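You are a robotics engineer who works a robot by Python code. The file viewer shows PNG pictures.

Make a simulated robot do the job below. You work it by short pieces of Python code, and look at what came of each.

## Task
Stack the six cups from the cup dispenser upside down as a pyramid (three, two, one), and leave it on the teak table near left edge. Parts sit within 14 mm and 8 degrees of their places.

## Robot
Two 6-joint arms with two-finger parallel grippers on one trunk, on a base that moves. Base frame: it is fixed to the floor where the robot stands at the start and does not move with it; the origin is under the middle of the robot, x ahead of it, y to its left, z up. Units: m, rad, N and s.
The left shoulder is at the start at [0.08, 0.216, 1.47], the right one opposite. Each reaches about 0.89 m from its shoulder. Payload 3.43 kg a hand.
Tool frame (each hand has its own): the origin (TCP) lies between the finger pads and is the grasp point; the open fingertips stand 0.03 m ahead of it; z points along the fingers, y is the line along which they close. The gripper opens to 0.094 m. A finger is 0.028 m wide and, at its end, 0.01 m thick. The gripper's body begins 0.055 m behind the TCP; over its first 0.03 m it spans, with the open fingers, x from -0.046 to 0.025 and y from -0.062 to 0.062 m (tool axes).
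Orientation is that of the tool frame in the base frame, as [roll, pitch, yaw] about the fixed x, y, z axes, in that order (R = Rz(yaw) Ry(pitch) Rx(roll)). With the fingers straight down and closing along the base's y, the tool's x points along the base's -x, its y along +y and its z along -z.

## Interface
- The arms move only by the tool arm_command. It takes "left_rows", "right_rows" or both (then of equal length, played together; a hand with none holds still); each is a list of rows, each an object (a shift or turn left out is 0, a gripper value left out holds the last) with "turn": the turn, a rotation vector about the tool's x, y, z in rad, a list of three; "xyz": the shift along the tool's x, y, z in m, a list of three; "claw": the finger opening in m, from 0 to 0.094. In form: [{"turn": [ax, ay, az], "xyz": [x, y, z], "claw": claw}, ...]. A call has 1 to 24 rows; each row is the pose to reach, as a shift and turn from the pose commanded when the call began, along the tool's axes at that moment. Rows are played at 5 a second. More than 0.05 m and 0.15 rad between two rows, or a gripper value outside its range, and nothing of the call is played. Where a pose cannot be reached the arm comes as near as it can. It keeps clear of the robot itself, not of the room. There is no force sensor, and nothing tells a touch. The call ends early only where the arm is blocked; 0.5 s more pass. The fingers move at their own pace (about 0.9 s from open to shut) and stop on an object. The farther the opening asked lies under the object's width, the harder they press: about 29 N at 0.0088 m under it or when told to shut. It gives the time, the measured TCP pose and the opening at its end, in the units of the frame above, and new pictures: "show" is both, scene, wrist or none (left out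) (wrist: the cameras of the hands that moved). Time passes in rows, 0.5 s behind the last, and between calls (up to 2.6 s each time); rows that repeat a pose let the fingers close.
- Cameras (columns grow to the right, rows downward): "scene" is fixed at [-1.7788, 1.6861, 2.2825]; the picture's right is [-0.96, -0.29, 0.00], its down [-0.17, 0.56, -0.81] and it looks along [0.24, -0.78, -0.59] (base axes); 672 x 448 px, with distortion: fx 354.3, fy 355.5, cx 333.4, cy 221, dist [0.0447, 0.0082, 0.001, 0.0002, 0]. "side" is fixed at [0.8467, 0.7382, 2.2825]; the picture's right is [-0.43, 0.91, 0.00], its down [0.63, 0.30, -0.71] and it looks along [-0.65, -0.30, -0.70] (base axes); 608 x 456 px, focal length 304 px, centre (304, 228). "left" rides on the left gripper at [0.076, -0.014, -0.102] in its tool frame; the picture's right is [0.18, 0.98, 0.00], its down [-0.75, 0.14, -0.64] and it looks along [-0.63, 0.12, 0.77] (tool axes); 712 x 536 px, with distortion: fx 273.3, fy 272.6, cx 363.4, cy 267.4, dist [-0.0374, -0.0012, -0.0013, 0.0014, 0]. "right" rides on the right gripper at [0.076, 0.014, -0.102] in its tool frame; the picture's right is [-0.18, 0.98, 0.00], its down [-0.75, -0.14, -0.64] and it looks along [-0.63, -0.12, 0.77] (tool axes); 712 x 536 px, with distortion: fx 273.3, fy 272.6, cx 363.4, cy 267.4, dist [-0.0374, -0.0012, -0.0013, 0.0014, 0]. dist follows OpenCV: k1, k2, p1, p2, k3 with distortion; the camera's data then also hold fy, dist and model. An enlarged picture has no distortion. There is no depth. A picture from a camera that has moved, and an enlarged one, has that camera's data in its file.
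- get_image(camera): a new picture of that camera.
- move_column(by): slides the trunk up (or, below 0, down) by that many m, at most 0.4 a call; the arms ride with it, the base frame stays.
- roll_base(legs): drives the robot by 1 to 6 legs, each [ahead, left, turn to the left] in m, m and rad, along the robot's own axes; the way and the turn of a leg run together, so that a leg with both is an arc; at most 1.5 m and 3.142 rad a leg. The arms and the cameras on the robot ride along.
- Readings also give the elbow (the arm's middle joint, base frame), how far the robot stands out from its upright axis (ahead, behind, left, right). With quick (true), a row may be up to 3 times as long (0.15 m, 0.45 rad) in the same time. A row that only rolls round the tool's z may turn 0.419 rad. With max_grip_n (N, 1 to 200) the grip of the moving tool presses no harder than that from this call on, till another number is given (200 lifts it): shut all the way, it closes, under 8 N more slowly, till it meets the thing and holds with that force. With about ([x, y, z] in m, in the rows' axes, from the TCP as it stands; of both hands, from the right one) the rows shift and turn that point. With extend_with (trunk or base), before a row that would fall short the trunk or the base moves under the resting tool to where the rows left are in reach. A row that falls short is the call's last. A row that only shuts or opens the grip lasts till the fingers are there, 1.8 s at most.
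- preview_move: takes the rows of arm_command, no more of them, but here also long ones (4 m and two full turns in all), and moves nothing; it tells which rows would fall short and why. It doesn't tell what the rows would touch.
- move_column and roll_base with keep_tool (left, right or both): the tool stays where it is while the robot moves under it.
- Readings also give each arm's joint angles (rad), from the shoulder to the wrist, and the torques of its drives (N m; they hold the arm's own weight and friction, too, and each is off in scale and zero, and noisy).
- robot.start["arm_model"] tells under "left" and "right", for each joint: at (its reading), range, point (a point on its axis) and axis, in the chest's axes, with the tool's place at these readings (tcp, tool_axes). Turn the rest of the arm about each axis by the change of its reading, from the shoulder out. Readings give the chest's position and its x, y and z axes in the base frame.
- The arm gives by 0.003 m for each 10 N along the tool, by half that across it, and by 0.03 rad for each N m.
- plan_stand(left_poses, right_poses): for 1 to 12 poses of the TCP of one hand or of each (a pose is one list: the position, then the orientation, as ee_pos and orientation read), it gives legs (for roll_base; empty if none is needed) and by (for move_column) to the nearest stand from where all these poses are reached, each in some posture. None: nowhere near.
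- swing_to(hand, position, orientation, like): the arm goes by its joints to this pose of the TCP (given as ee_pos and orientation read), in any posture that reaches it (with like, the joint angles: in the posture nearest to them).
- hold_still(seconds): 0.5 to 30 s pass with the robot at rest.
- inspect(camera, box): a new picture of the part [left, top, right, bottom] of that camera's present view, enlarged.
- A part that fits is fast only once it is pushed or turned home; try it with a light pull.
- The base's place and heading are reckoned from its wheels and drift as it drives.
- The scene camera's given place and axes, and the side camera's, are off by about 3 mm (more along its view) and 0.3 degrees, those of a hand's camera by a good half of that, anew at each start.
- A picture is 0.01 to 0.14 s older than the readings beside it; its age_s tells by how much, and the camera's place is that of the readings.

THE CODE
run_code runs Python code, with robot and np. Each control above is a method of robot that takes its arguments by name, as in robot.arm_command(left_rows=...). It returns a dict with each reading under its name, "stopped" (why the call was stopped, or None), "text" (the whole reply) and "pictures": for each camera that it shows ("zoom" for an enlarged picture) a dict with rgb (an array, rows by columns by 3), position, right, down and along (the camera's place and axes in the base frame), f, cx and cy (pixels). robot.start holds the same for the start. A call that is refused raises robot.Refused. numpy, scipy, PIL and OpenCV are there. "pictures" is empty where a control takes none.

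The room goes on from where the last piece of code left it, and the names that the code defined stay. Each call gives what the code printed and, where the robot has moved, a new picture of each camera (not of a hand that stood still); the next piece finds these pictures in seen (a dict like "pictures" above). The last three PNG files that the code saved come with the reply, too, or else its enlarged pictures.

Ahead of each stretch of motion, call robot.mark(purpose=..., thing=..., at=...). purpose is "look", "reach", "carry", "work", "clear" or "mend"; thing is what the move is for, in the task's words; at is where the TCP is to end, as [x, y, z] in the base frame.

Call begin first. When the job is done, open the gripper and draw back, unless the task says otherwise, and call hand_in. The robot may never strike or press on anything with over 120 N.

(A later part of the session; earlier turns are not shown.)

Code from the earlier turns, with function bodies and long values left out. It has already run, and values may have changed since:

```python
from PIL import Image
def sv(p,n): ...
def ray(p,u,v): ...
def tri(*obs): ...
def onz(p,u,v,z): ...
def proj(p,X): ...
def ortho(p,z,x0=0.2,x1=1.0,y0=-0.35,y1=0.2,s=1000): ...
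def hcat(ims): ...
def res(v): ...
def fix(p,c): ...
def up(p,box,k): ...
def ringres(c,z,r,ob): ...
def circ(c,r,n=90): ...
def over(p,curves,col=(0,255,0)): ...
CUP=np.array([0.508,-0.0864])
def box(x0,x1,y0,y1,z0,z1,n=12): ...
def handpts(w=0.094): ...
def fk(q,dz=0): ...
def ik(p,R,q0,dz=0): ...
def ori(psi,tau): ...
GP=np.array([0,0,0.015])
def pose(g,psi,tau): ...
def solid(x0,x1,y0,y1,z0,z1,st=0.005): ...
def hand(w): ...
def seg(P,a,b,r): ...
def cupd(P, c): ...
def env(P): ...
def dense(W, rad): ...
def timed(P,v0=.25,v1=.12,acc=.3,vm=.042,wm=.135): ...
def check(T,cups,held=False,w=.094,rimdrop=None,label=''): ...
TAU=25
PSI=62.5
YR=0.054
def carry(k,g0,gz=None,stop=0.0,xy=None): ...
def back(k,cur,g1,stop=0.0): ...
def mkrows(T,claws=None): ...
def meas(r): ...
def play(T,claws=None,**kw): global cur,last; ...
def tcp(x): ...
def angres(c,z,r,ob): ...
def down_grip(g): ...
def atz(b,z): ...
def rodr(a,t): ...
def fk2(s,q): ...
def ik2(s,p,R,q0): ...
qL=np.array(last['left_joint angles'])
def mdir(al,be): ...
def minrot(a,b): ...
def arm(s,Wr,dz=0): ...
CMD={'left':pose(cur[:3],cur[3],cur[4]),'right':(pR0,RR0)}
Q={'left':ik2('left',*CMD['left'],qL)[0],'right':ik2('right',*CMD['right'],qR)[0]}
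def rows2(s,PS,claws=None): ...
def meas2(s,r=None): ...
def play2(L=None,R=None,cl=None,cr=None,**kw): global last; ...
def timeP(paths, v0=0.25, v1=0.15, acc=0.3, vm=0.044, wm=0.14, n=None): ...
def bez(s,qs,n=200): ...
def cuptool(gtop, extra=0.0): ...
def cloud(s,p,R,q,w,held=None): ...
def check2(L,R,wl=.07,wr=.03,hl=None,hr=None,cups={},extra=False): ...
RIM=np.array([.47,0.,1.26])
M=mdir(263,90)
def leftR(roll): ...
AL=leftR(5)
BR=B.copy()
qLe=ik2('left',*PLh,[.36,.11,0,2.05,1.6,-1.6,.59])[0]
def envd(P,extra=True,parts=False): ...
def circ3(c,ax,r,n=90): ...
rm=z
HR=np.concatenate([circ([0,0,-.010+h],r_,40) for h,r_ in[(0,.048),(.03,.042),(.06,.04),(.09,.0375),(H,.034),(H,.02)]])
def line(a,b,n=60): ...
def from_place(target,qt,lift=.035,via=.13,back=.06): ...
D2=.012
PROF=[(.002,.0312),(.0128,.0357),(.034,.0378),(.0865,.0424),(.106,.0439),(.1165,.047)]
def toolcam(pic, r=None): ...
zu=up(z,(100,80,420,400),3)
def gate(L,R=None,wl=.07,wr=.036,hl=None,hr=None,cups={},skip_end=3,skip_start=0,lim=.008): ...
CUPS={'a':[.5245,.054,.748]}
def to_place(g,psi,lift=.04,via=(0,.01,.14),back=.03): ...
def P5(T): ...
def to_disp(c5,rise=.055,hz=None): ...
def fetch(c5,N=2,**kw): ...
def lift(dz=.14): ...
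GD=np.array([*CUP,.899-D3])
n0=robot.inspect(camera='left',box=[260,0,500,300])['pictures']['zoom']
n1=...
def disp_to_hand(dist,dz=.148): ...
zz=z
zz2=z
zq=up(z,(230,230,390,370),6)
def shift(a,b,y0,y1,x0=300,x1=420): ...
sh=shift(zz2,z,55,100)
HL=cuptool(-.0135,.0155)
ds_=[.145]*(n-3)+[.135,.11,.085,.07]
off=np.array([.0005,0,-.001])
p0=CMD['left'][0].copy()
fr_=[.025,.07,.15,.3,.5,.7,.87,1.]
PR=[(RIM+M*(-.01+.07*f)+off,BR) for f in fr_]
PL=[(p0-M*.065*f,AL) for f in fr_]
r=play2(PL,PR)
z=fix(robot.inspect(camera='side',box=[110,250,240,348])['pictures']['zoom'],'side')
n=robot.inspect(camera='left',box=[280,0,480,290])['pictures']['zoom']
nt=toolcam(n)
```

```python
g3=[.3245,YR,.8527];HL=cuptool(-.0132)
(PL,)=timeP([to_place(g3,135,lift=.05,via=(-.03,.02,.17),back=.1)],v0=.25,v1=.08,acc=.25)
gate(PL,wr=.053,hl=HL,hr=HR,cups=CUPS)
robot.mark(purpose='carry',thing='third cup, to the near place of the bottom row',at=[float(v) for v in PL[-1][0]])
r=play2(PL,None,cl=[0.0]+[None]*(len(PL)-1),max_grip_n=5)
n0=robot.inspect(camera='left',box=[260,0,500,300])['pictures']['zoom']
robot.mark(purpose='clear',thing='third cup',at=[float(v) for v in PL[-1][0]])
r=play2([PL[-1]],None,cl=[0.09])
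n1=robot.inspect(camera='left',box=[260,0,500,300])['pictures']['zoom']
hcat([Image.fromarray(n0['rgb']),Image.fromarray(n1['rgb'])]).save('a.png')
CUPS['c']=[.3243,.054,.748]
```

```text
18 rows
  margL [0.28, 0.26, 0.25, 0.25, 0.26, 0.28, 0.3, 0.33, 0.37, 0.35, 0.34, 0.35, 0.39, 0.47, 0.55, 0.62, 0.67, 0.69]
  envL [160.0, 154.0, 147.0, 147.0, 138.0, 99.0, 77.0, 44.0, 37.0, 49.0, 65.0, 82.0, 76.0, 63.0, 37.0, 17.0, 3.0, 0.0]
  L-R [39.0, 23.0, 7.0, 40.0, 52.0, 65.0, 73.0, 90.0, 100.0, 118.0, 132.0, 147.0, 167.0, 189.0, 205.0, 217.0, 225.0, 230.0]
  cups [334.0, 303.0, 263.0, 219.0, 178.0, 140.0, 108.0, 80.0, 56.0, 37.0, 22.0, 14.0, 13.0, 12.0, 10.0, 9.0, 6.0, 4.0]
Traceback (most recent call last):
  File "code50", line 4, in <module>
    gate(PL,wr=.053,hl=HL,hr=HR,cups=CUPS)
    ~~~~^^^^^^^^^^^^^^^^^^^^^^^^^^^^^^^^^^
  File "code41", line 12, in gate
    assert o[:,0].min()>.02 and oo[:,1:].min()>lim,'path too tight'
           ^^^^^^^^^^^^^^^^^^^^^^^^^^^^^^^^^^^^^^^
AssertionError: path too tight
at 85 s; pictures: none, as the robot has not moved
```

```python
def to_place(g,psi,lift=.04,via=(0,.01,.14),back=.03,pre=0.):
    g=np.array(g);up_=pose(g+[0,0,lift],psi,TAU);s0=(CMD['left'][0]-M*pre,CMD['left'][1])
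    q0_=ik2('left',*s0,Q['left'])[0];q1=ik2('left',s0[0]-M*back,s0[1],q0_)[0]
    q3=ik2('left',*up_,qL)[0];q2=ik2('left',*pose(g+[0,0,lift]+via,psi,TAU),q3)[0]
    return (line(CMD['left'],s0)[:-1] if pre else [])+bez('left',[q0_,q1,q2,q3])+line(up_,pose(g,psi,TAU))[1:]
(PL,)=timeP([to_place(g3,135,lift=.05,via=(-.03,.02,.17),back=.07,pre=.022)],v0=.25,v1=.08,acc=.25)
gate(PL,wr=.053,hl=HL,hr=HR,cups=CUPS)
robot.mark(purpose='carry',thing='third cup, to the near place of the bottom row',at=[float(v) for v in PL[-1][0]])
r=play2(PL,None,cl=[0.0]+[None]*(len(PL)-1),max_grip_n=5)
n0=robot.inspect(camera='left',box=[260,0,500,300])['pictures']['zoom']
robot.mark(purpose='clear',thing='third cup',at=[float(v) for v in PL[-1][0]])
r=play2([PL[-1]],None,cl=[0.09])
n1=robot.inspect(camera='left',box=[260,0,500,300])['pictures']['zoom']
hcat([Image.fromarray(n0['rgb']),Image.fromarray(n1['rgb'])]).save('a.png')
CUPS['c']=[.3243,.054,.748]
```

```text
19 rows
  margL [0.29, 0.25, 0.24, 0.24, 0.25, 0.26, 0.28, 0.31, 0.34, 0.36, 0.34, 0.33, 0.35, 0.4, 0.48, 0.56, 0.62, 0.67, 0.69]
  envL [165.0, 167.0, 155.0, 147.0, 150.0, 126.0, 91.0, 67.0, 40.0, 39.0, 52.0, 68.0, 84.0, 74.0, 60.0, 35.0, 16.0, 3.0, 0.0]
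  L-R [47.0, 49.0, 19.0, 21.0, 48.0, 54.0, 66.0, 77.0, 92.0, 103.0, 123.0, 135.0, 150.0, 170.0, 190.0, 205.0, 217.0, 226.0, 230.0]
  cups [344.0, 326.0, 288.0, 246.0, 206.0, 166.0, 131.0, 101.0, 74.0, 53.0, 35.0, 21.0, 14.0, 13.0, 12.0, 10.0, 8.0, 6.0, 4.0]
left t 89.5 tcp [0.3204 0.0595 0.8663] err mm [0.4 1.  0. ] rot [-0.16  0.18 -0.18] w 0.068 chest 1.4694
left t 90.2 tcp [0.3205 0.0595 0.866 ] err mm [ 0.5  1.  -0.3] rot [-0.16  0.18 -0.18] w 0.09 chest 1.4694
at 90 s; pictures: scene, left, side, a.png
```

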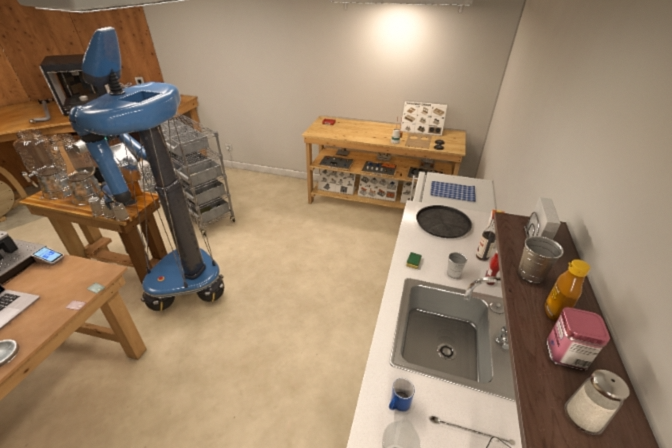

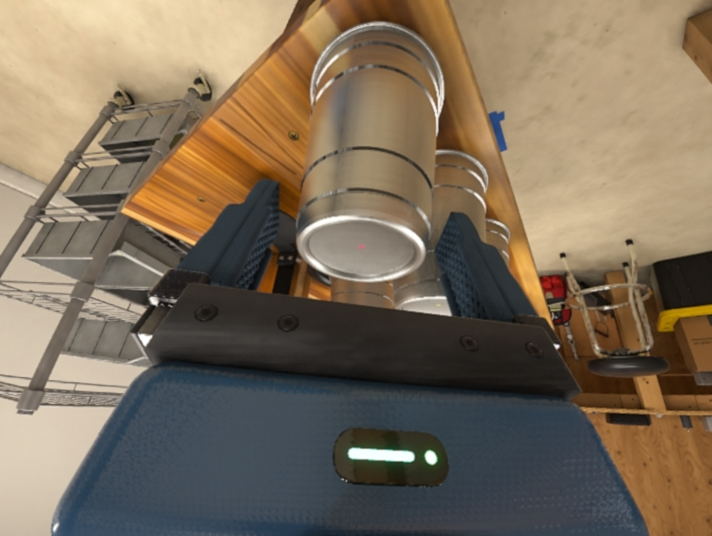

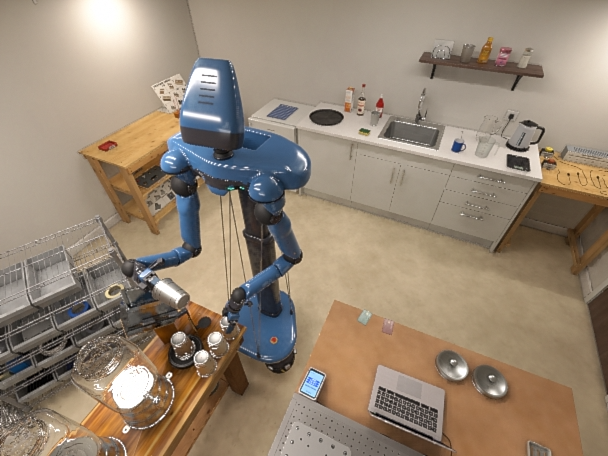

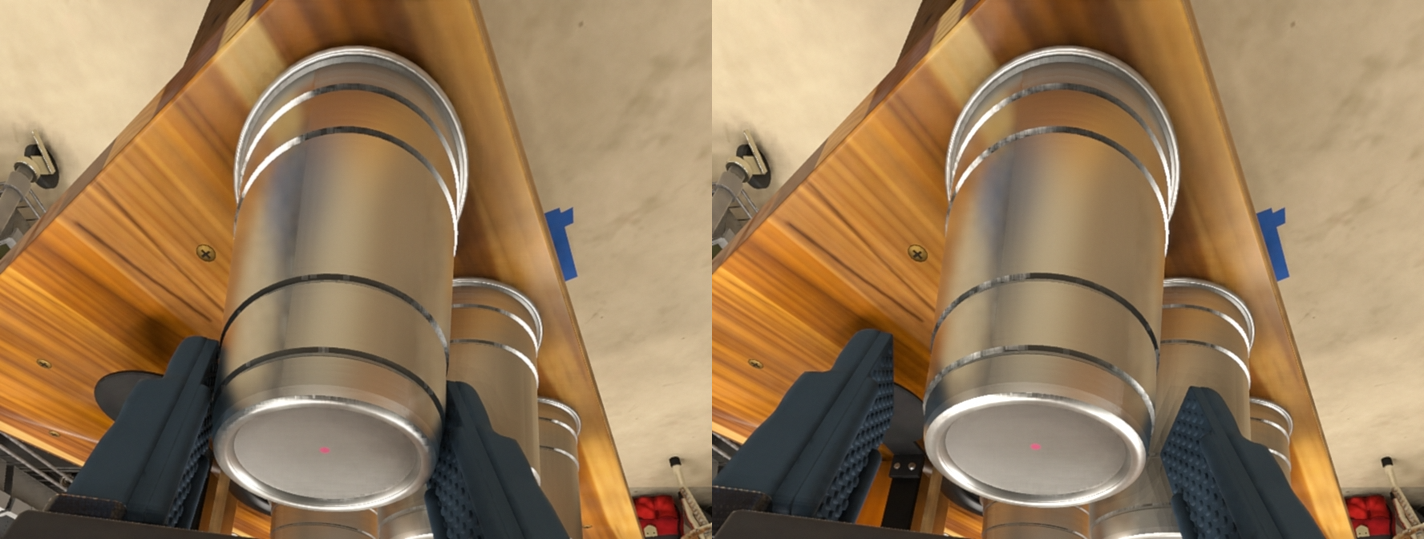

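```python
BASE2=RIM+M*(.068-.118)+np.array([.001,-.001,0])
pre=(BASE2-M*.035-AL@GP,AL)
(PL,)=timeP([from_place(pre,qLe,lift=.05,back=.09)],v0=.3,v1=.2)
gate(PL,wl=.094,wr=.053,hr=HR,cups=CUPS,skip_end=0,skip_start=1,lim=.01)
robot.mark(purpose='reach',thing='fourth cup, on the right hand',at=[float(v) for v in BASE2+M*D2-AL@GP])
r=play2(PL,None,cl=[None,None,.094]+[None]*(len(PL)-3))
n=robot.inspect(camera='left',box=[250,0,510,240])['pictures']['zoom']
over(n,[circ3(BASE2+M*h,M,r_,60) for h,r_ in PROF]).save('a.png')
z=fix(robot.inspect(camera='side',box=[160,312,261,388])['pictures']['zoom'],'side');zu=up(z,(140,50,480,420),3)
over(zu,[circ([*c[:2],.8675-h],r_,60) for h,r_ in PROF for c in CUPS.values()]).save('b.png');sv(zu,'c.png')
```

```text
17 rows
  margL [0.63, 0.52, 0.42, 0.38, 0.36, 0.36, 0.37, 0.38, 0.39, 0.41, 0.42, 0.42, 0.43, 0.44, 0.46, 0.49, 0.47]
  envL [98.0, 121.0, 115.0, 99.0, 91.0, 93.0, 98.0, 108.0, 124.0, 149.0, 180.0, 188.0, 185.0, 185.0, 184.0, 181.0, 176.0]
  L-R [218.0, 199.0, 171.0, 151.0, 138.0, 125.0, 105.0, 91.0, 76.0, 54.0, 29.0, 4.0, 1.0, 12.0, 24.0, 27.0, 20.0]
  cups [11.0, 20.0, 54.0, 77.0, 89.0, 103.0, 119.0, 138.0, 158.0, 181.0, 207.0, 236.0, 267.0, 285.0, 284.0, 284.0, 284.0]
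Traceback (most recent call last):
  File "code52", line 5, in <module>
    gate(PL,wl=.094,wr=.053,hr=HR,cups=CUPS,skip_end=0,skip_start=1,lim=.01)
    ~~~~^^^^^^^^^^^^^^^^^^^^^^^^^^^^^^^^^^^^^^^^^^^^^^^^^^^^^^^^^^^^^^^^^^^^
  File "code41", line 12, in gate
    assert o[:,0].min()>.02 and oo[:,1:].min()>lim,'path too tight'
           ^^^^^^^^^^^^^^^^^^^^^^^^^^^^^^^^^^^^^^^
AssertionError: path too tight
at 90 s; pictures: none, as the robot has not moved
```

```python
def from_place(target,qt,lift=.035,via=(0,.03,.13),back=.06,post=.03):
    p,R=CMD['left'];up_=(p+[0,0,lift],R);t0=(target[0]-M*post,target[1])
    q0_=ik2('left',*up_,Q['left'])[0];q1=ik2('left',up_[0]+via,R,q0_)[0]
    q3=ik2('left',*t0,qt)[0];q2=ik2('left',t0[0]-M*back,t0[1],q3)[0]
    return line(CMD['left'],up_)+bez('left',[q0_,q1,q2,q3])[1:]+line(t0,target)[1:]
(PL,)=timeP([from_place(pre,qLe,lift=.05,back=.07,post=.035)],v0=.3,v1=.2)
gate(PL,wl=.094,wr=.053,hr=HR,cups=CUPS,skip_end=0,skip_start=1,lim=.012)
robot.mark(purpose='reach',thing='fourth cup, on the right hand',at=[float(v) for v in BASE2+M*D2-AL@GP])
r=play2(PL,None,cl=[None,None,.094]+[None]*(len(PL)-3))
n=robot.inspect(camera='left',box=[250,0,510,240])['pictures']['zoom']
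over(n,[circ3(BASE2+M*h,M,r_,60) for h,r_ in PROF]).save('a.png')
z=fix(robot.inspect(camera='side',box=[160,312,261,388])['pictures']['zoom'],'side');zu=up(z,(140,50,480,420),3)
over(zu,[circ([*c[:2],.8675-h],r_,60) for h,r_ in PROF for c in CUPS.values()]).save('b.png')
```

```text
18 rows
  margL [0.63, 0.53, 0.42, 0.38, 0.37, 0.36, 0.37, 0.38, 0.4, 0.41, 0.39, 0.39, 0.38, 0.39, 0.41, 0.46, 0.48, 0.47]
  envL [98.0, 120.0, 117.0, 103.0, 95.0, 97.0, 106.0, 116.0, 131.0, 155.0, 186.0, 192.0, 191.0, 196.0, 198.0, 191.0, 182.0, 176.0]
  L-R [218.0, 200.0, 172.0, 153.0, 141.0, 128.0, 110.0, 97.0, 81.0, 61.0, 36.0, 14.0, 12.0, 36.0, 55.0, 48.0, 30.0, 20.0]
  cups [11.0, 19.0, 54.0, 76.0, 88.0, 101.0, 116.0, 133.0, 153.0, 176.0, 201.0, 230.0, 262.0, 286.0, 285.0, 285.0, 284.0, 284.0]
left t 94.2 tcp [0.4756 0.1    1.2601] err mm [-1.1  2.4  0.7] rot [0.04 0.08 0.06] w 0.0939 chest 1.4694
at 94 s; pictures: scene, left, side, a.png, b.png
```

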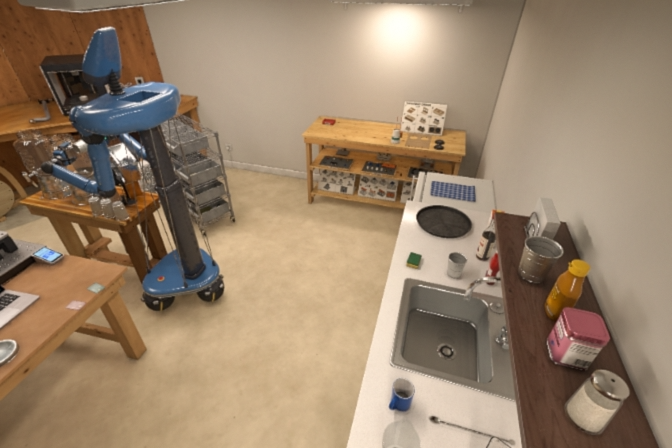

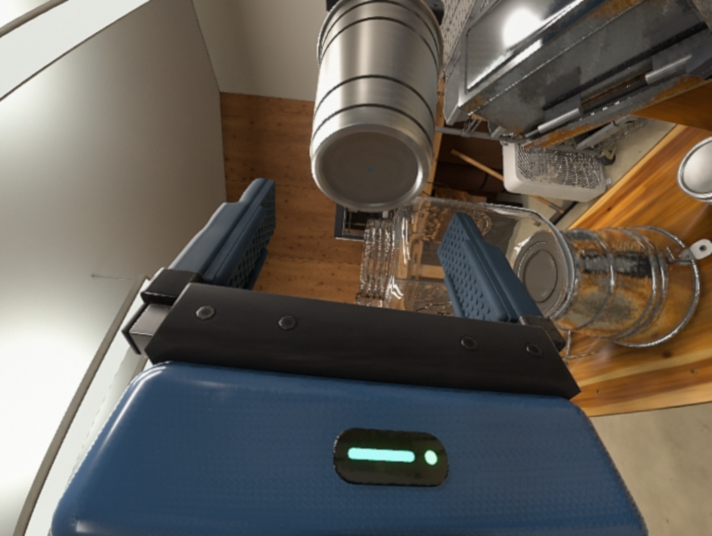

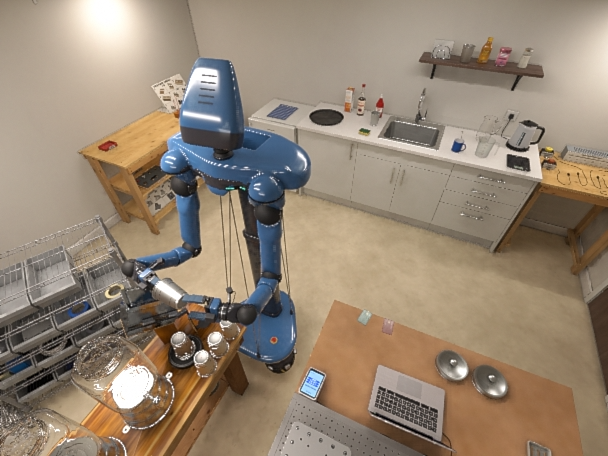

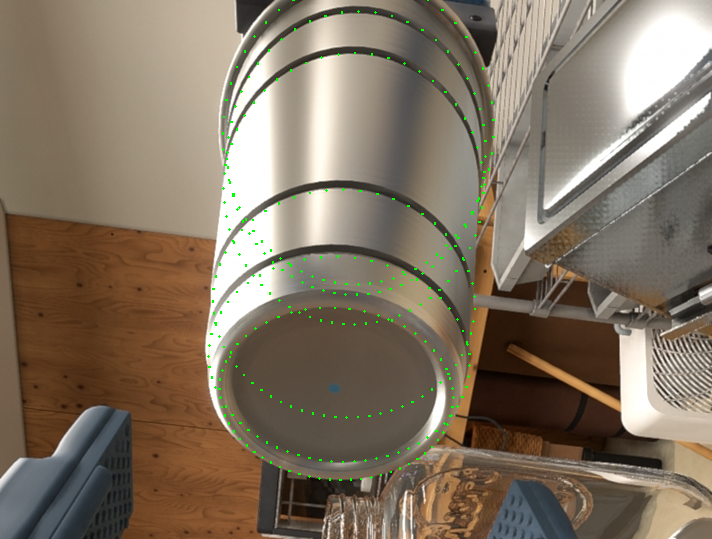

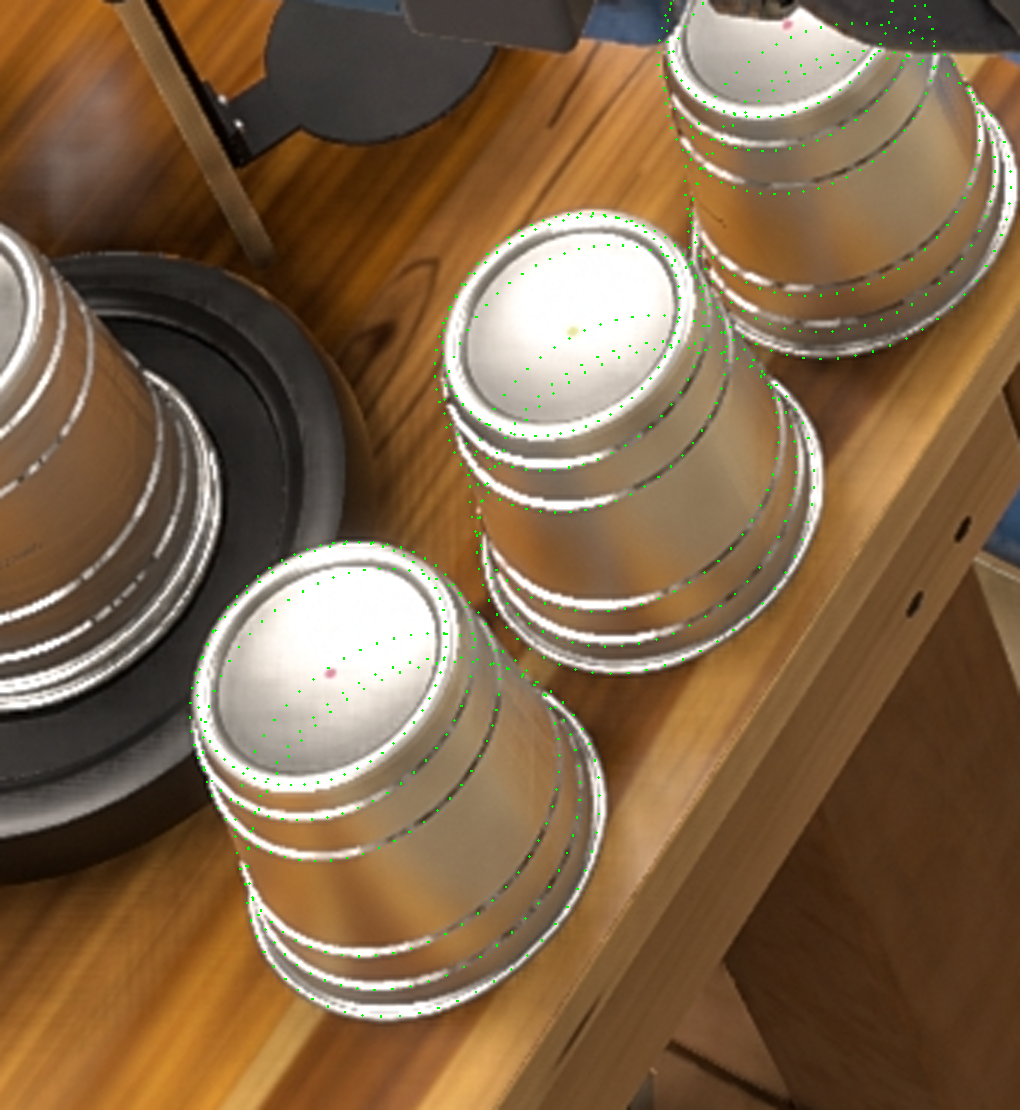

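```python
adj=np.array([-.0005,-.001,.0008])
def take():
    PL=[(BASE2+M*d-AL@GP+adj,AL) for d in (-.024,-.006,.006,D2,D2)]
    r=play2(PL,None,cl=[None,None,.084,None,0.0],max_grip_n=4)
    assert .066<r['left_width']<.076
    PR=[(RIM+M*d+off,BR) for d in (.06,.066,.085,.11,.132,.145)]
    robot.mark(purpose='clear',thing='cup handed over: right hand lets go',at=[float(v) for v in PR[-1][0]])
    r=play2(None,PR,cr=[.036]+[None]*5);print(r['left_width'])
take()
n=robot.inspect(camera='left',box=[280,0,480,290])['pictures']['zoom'];nt=toolcam(n)
over(up(nt,(150,0,560,539),2),[circ([0,0,.011-h],r_,60) for h,r_ in PROF]).save('a.png')
```

```text
left t 97.1 tcp [0.4716 0.0521 1.2588] err mm [ 1.1  2.1 -1.4] rot [ 0.14  0.17 -0.16] w 0.0728 chest 1.4694
right t 99.6 tcp [ 0.4552 -0.1449  1.2595] err mm [ 2.4 -1.   0.5] rot [ 0.04 -0.06 -0.2 ] w 0.0356 chest 1.4694
0.0724
at 100 s; pictures: scene, right, left, side, a.png
```

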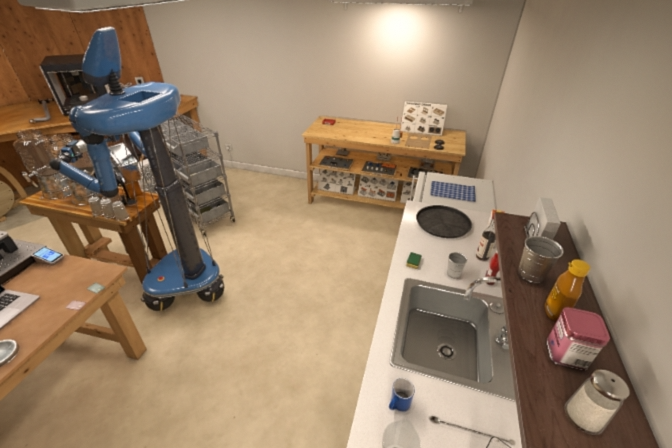

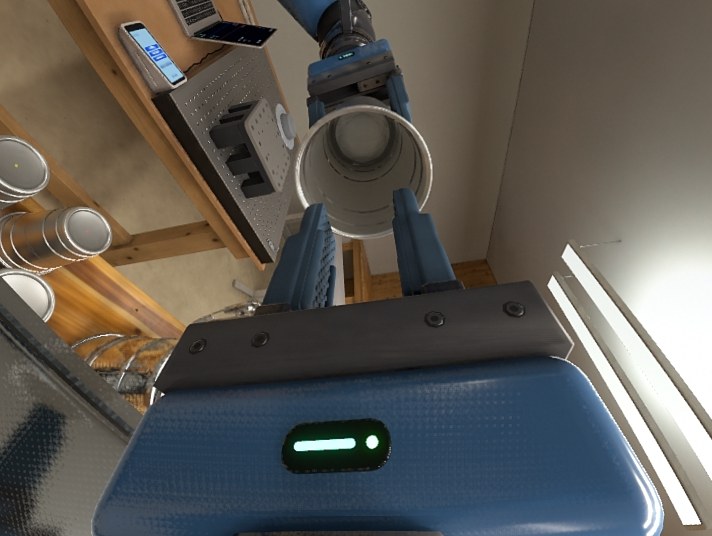

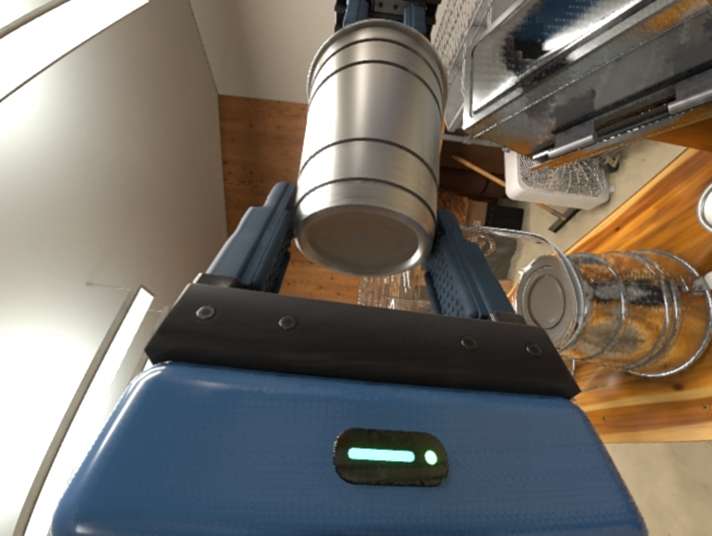

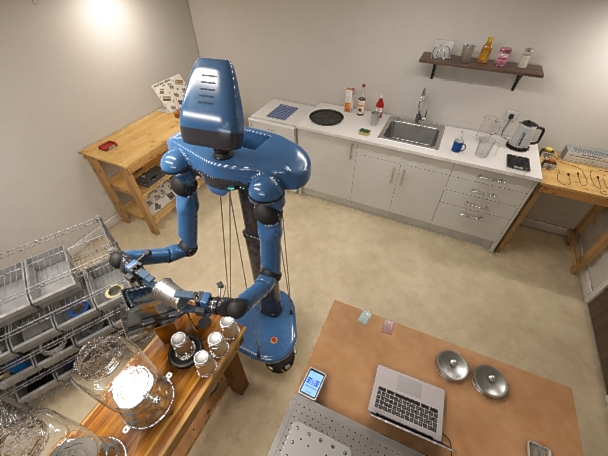

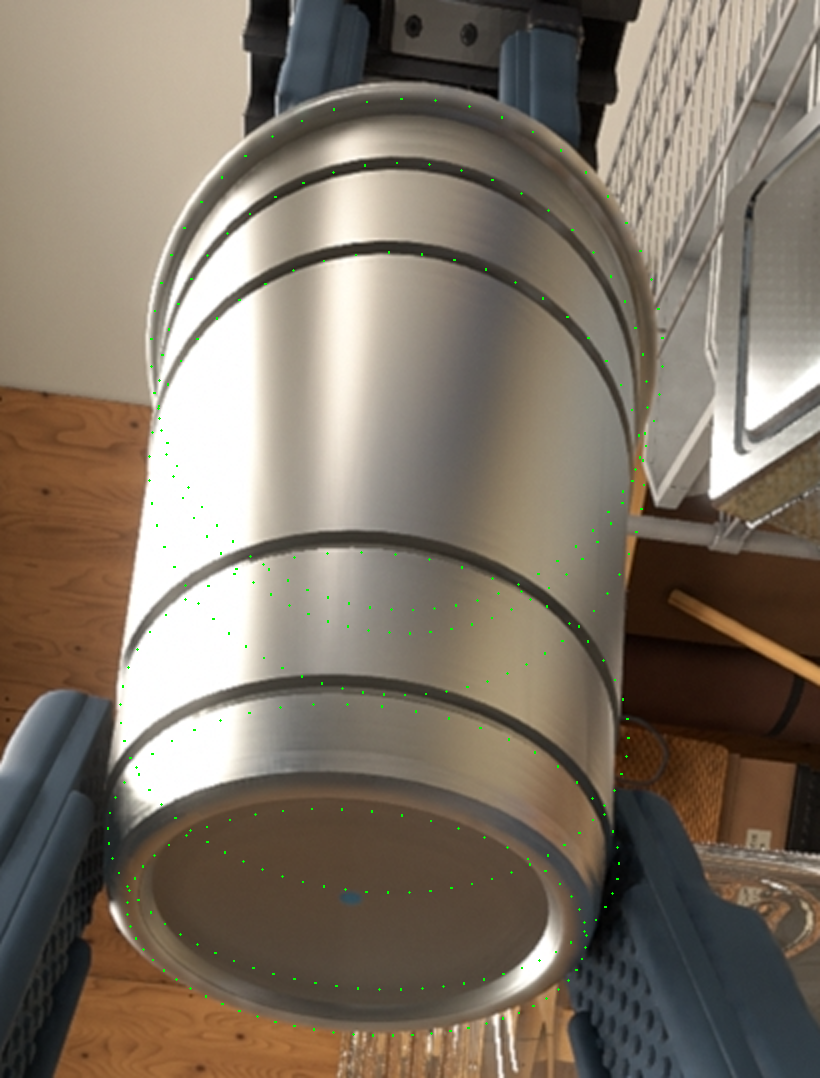

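```python
H=.1185
g4=[.3745,YR,.976];HL=cuptool(-.0085)
(PL,)=timeP([to_place(g4,135,lift=.03,via=(0,.01,.08),back=.05,pre=0)],v0=.25,v1=.06,acc=.2)
gate(PL,hl=HL,cups=CUPS,skip_end=3)
robot.mark(purpose='carry',thing='fourth cup, to the near place of the second row',at=[float(v) for v in PL[-1][0]])
r=play2(PL,None)
n0=robot.inspect(camera='left',box=[240,0,520,300])['pictures']['zoom'];sv(n0,'a.png')
z=fix(robot.inspect(camera='side',box=[170,305,271,381])['pictures']['zoom'],'side');sv(up(z,(140,50,480,400),3),'b.png')
z=fix(robot.inspect(camera='scene',box=[55,160,167,235])['pictures']['zoom'],'scene');sv(up(z,(170,80,440,360),3),'c.png')
```

```text
18 rows
  margL [0.43, 0.42, 0.41, 0.39, 0.37, 0.35, 0.33, 0.31, 0.29, 0.27, 0.26, 0.26, 0.26, 0.28, 0.31, 0.35, 0.38, 0.39]
  envL [125.0, 128.0, 118.0, 101.0, 87.0, 76.0, 55.0, 43.0, 49.0, 42.0, 42.0, 55.0, 71.0, 84.0, 90.0, 90.0, 90.0, 90.0]
  L-R [47.0, 41.0, 34.0, 28.0, 56.0, 90.0, 108.0, 122.0, 140.0, 158.0, 170.0, 177.0, 185.0, 193.0, 203.0, 210.0, 215.0, 218.0]
  cups [284.0, 284.0, 285.0, 269.0, 236.0, 204.0, 174.0, 146.0, 121.0, 101.0, 85.0, 73.0, 62.0, 49.0, 31.0, 15.0, 5.0, -1.0]
left t 103.5 tcp [0.369  0.0593 0.9893] err mm [-1.   0.8 -0.3] rot [-0.2   0.14  0.22] w 0.0724 chest 1.4694
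at 104 s; pictures: scene, left, side, a.png, b.png, c.png
```

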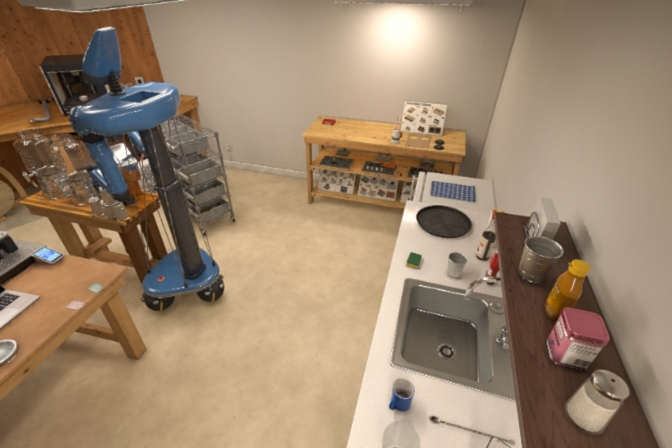

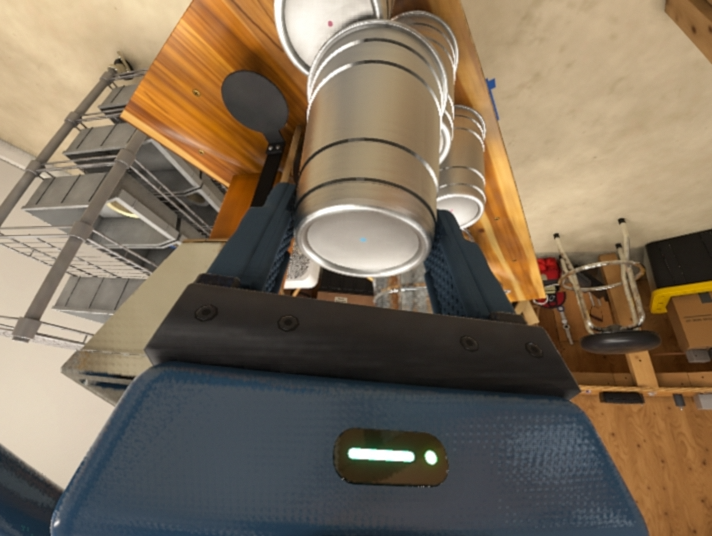

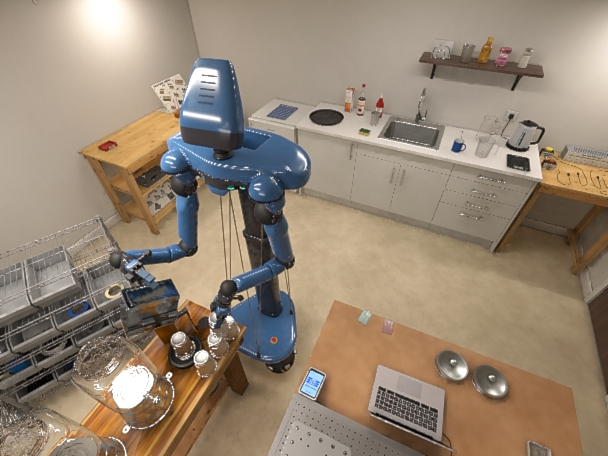

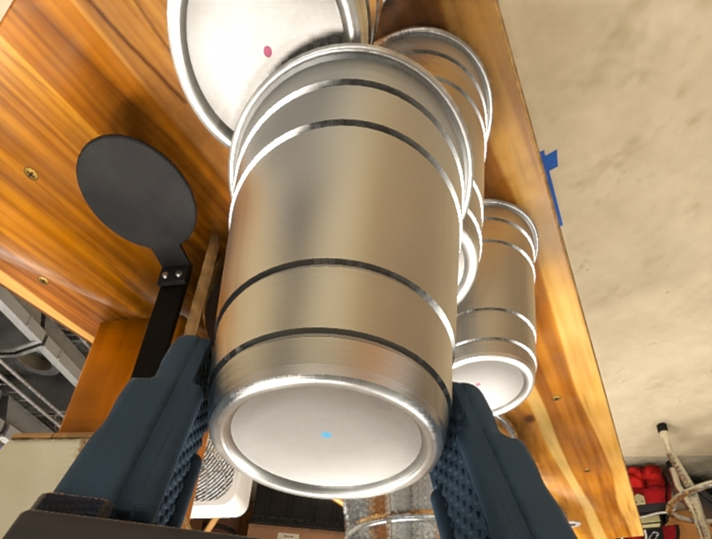

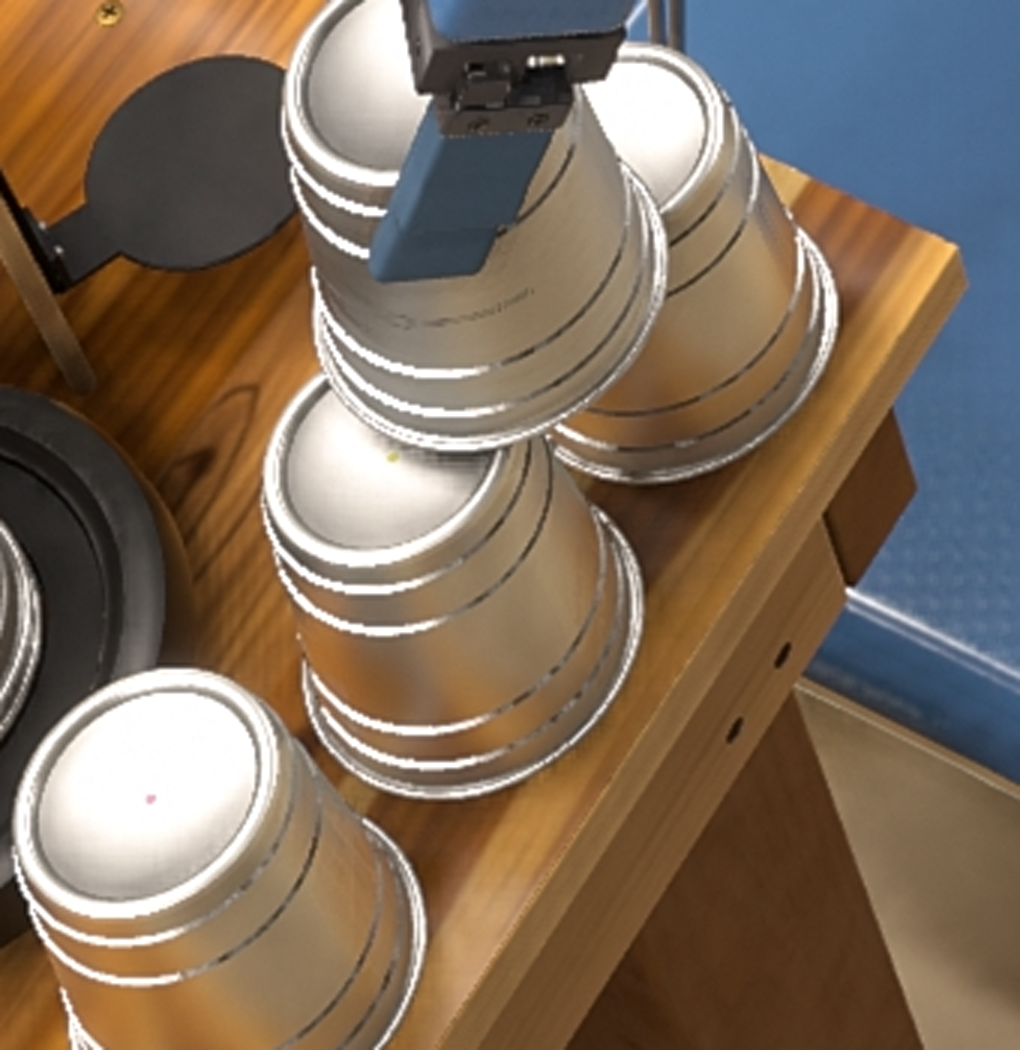

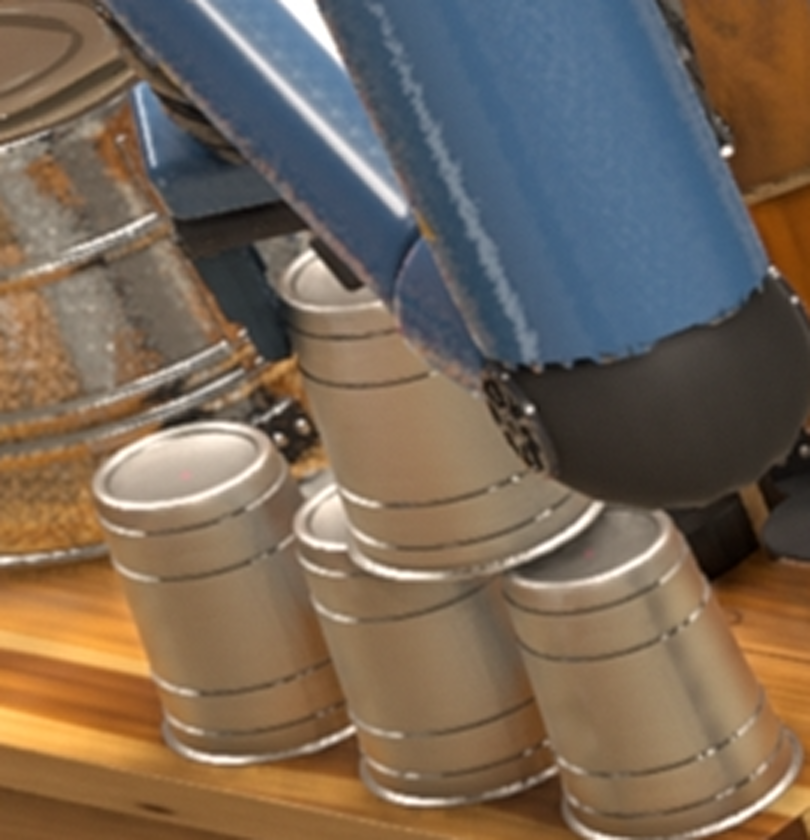

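```python
robot.mark(purpose='clear',thing='fourth cup',at=[float(v) for v in CMD['left'][0]])
r=play2([CMD['left']],None,cl=[0.09])
n1=robot.inspect(camera='left',box=[240,0,520,300])['pictures']['zoom']
hcat([Image.fromarray(n0['rgb']),Image.fromarray(n1['rgb'])]).save('a.png')
CUPS['d']=[.3738,.0545,.748+H]
GD=np.array([*CUP,.899+.005])
PL=to_disp([*g4,135,TAU],rise=.055,hz=1.0);gate(PL,wl=.094,cups=CUPS,skip_end=0,lim=.008)
```

```text
left t 104.3 tcp [0.3691 0.0593 0.9893] err mm [-0.9  0.8 -0.3] rot [-0.2   0.14  0.22] w 0.0906 chest 1.4694
15 rows
  margL [0.35, 0.29, 0.31, 0.29, 0.27, 0.25, 0.23, 0.21, 0.2, 0.2, 0.24, 0.33, 0.41, 0.47, 0.5]
  envL [99.0, 106.0, 98.0, 88.0, 78.0, 68.0, 59.0, 52.0, 46.0, 43.0, 36.0, 33.0, 17.0, 12.0, 11.0]
  L-R [209.0, 193.0, 177.0, 165.0, 154.0, 144.0, 135.0, 128.0, 123.0, 114.0, 109.0, 115.0, 122.0, 130.0, 136.0]
  cups [11.0, 22.0, 25.0, 23.0, 24.0, 29.0, 35.0, 42.0, 50.0, 62.0, 76.0, 83.0, 88.0, 84.0, 80.0]
at 104 s; pictures: scene, left, side, a.png
```

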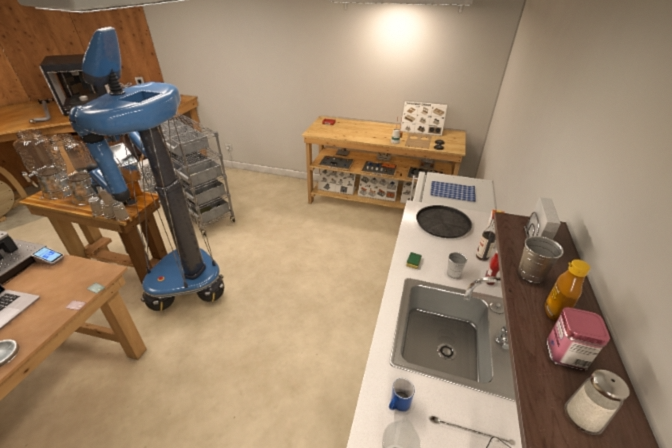

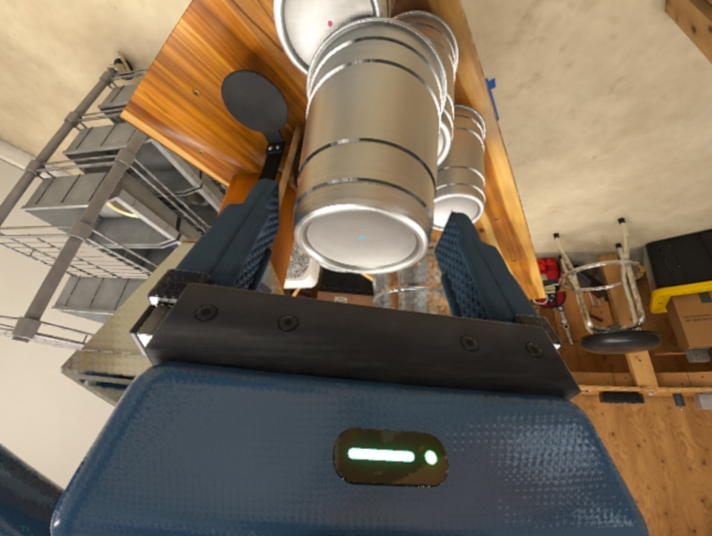

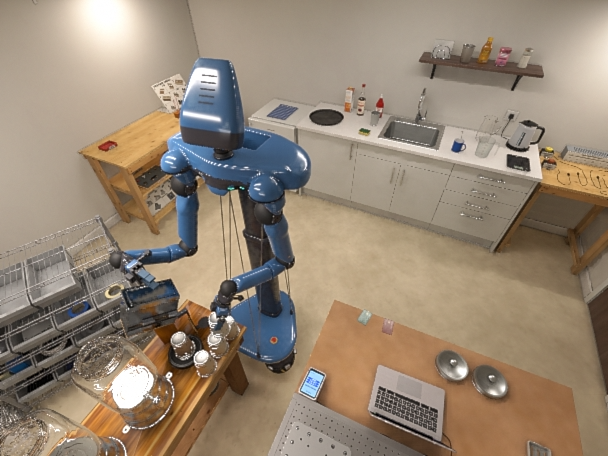

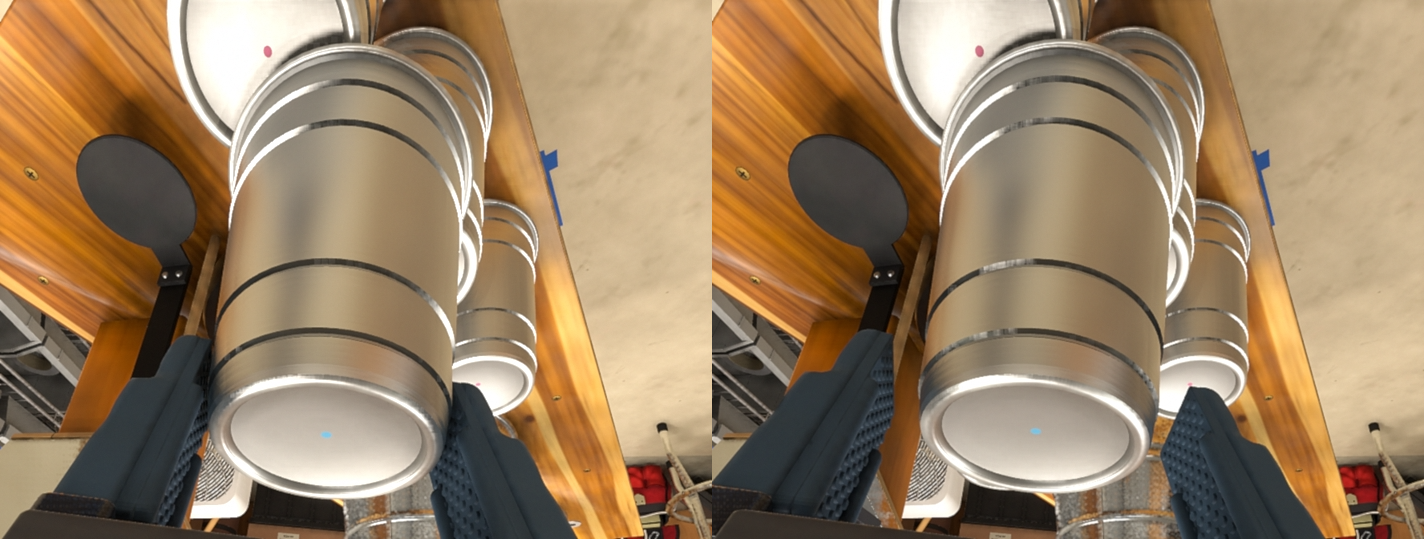

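```python
robot.mark(purpose='reach',thing='top cup in the cup dispenser',at=[float(v) for v in PL[-1][0]])
r=play2(PL+[PL[-1]],None,cl=[None,None,.094]+[None]*(len(PL)-5)+[.084,None,0.0],max_grip_n=5)
n0=robot.inspect(camera='left',box=[260,0,500,300])['pictures']['zoom'];sv(n0,'a.png')
if .066<r['left_width']<.073:
    robot.mark(purpose='carry',thing='fifth cup, to the far place of the second row',at=tcp([.4745,YR,.9895,138,TAU]))
    r=play2(P5([[GD[0],GD[1],GD[2]+dz,PSI,TAU] for dz in (.002,.006,.012,.02,.03,.041,.05)]),None)
    n1=robot.inspect(camera='left',box=[260,0,500,300])['pictures']['zoom']
    hcat([Image.fromarray(n0['rgb']),Image.fromarray(n1['rgb'])]).save('a.png')
    z=fix(robot.inspect(camera='side',box=[135,300,236,376])['pictures']['zoom'],'side');sv(up(z,(180,170,440,420),4),'b.png')
```

```text
left t 109.7 tcp [ 0.5121 -0.0806  0.9187] err mm [1.2 0.2 1.1] rot [-0.12  0.1   0.22] w 0.07 chest 1.4694
left t 111.5 tcp [ 0.5105 -0.0798  0.9672] err mm [-0.4  1.  -0.4] rot [0.03 0.14 0.18] w 0.0691 chest 1.4694
at 112 s; pictures: scene, left, side, a.png, b.png
```

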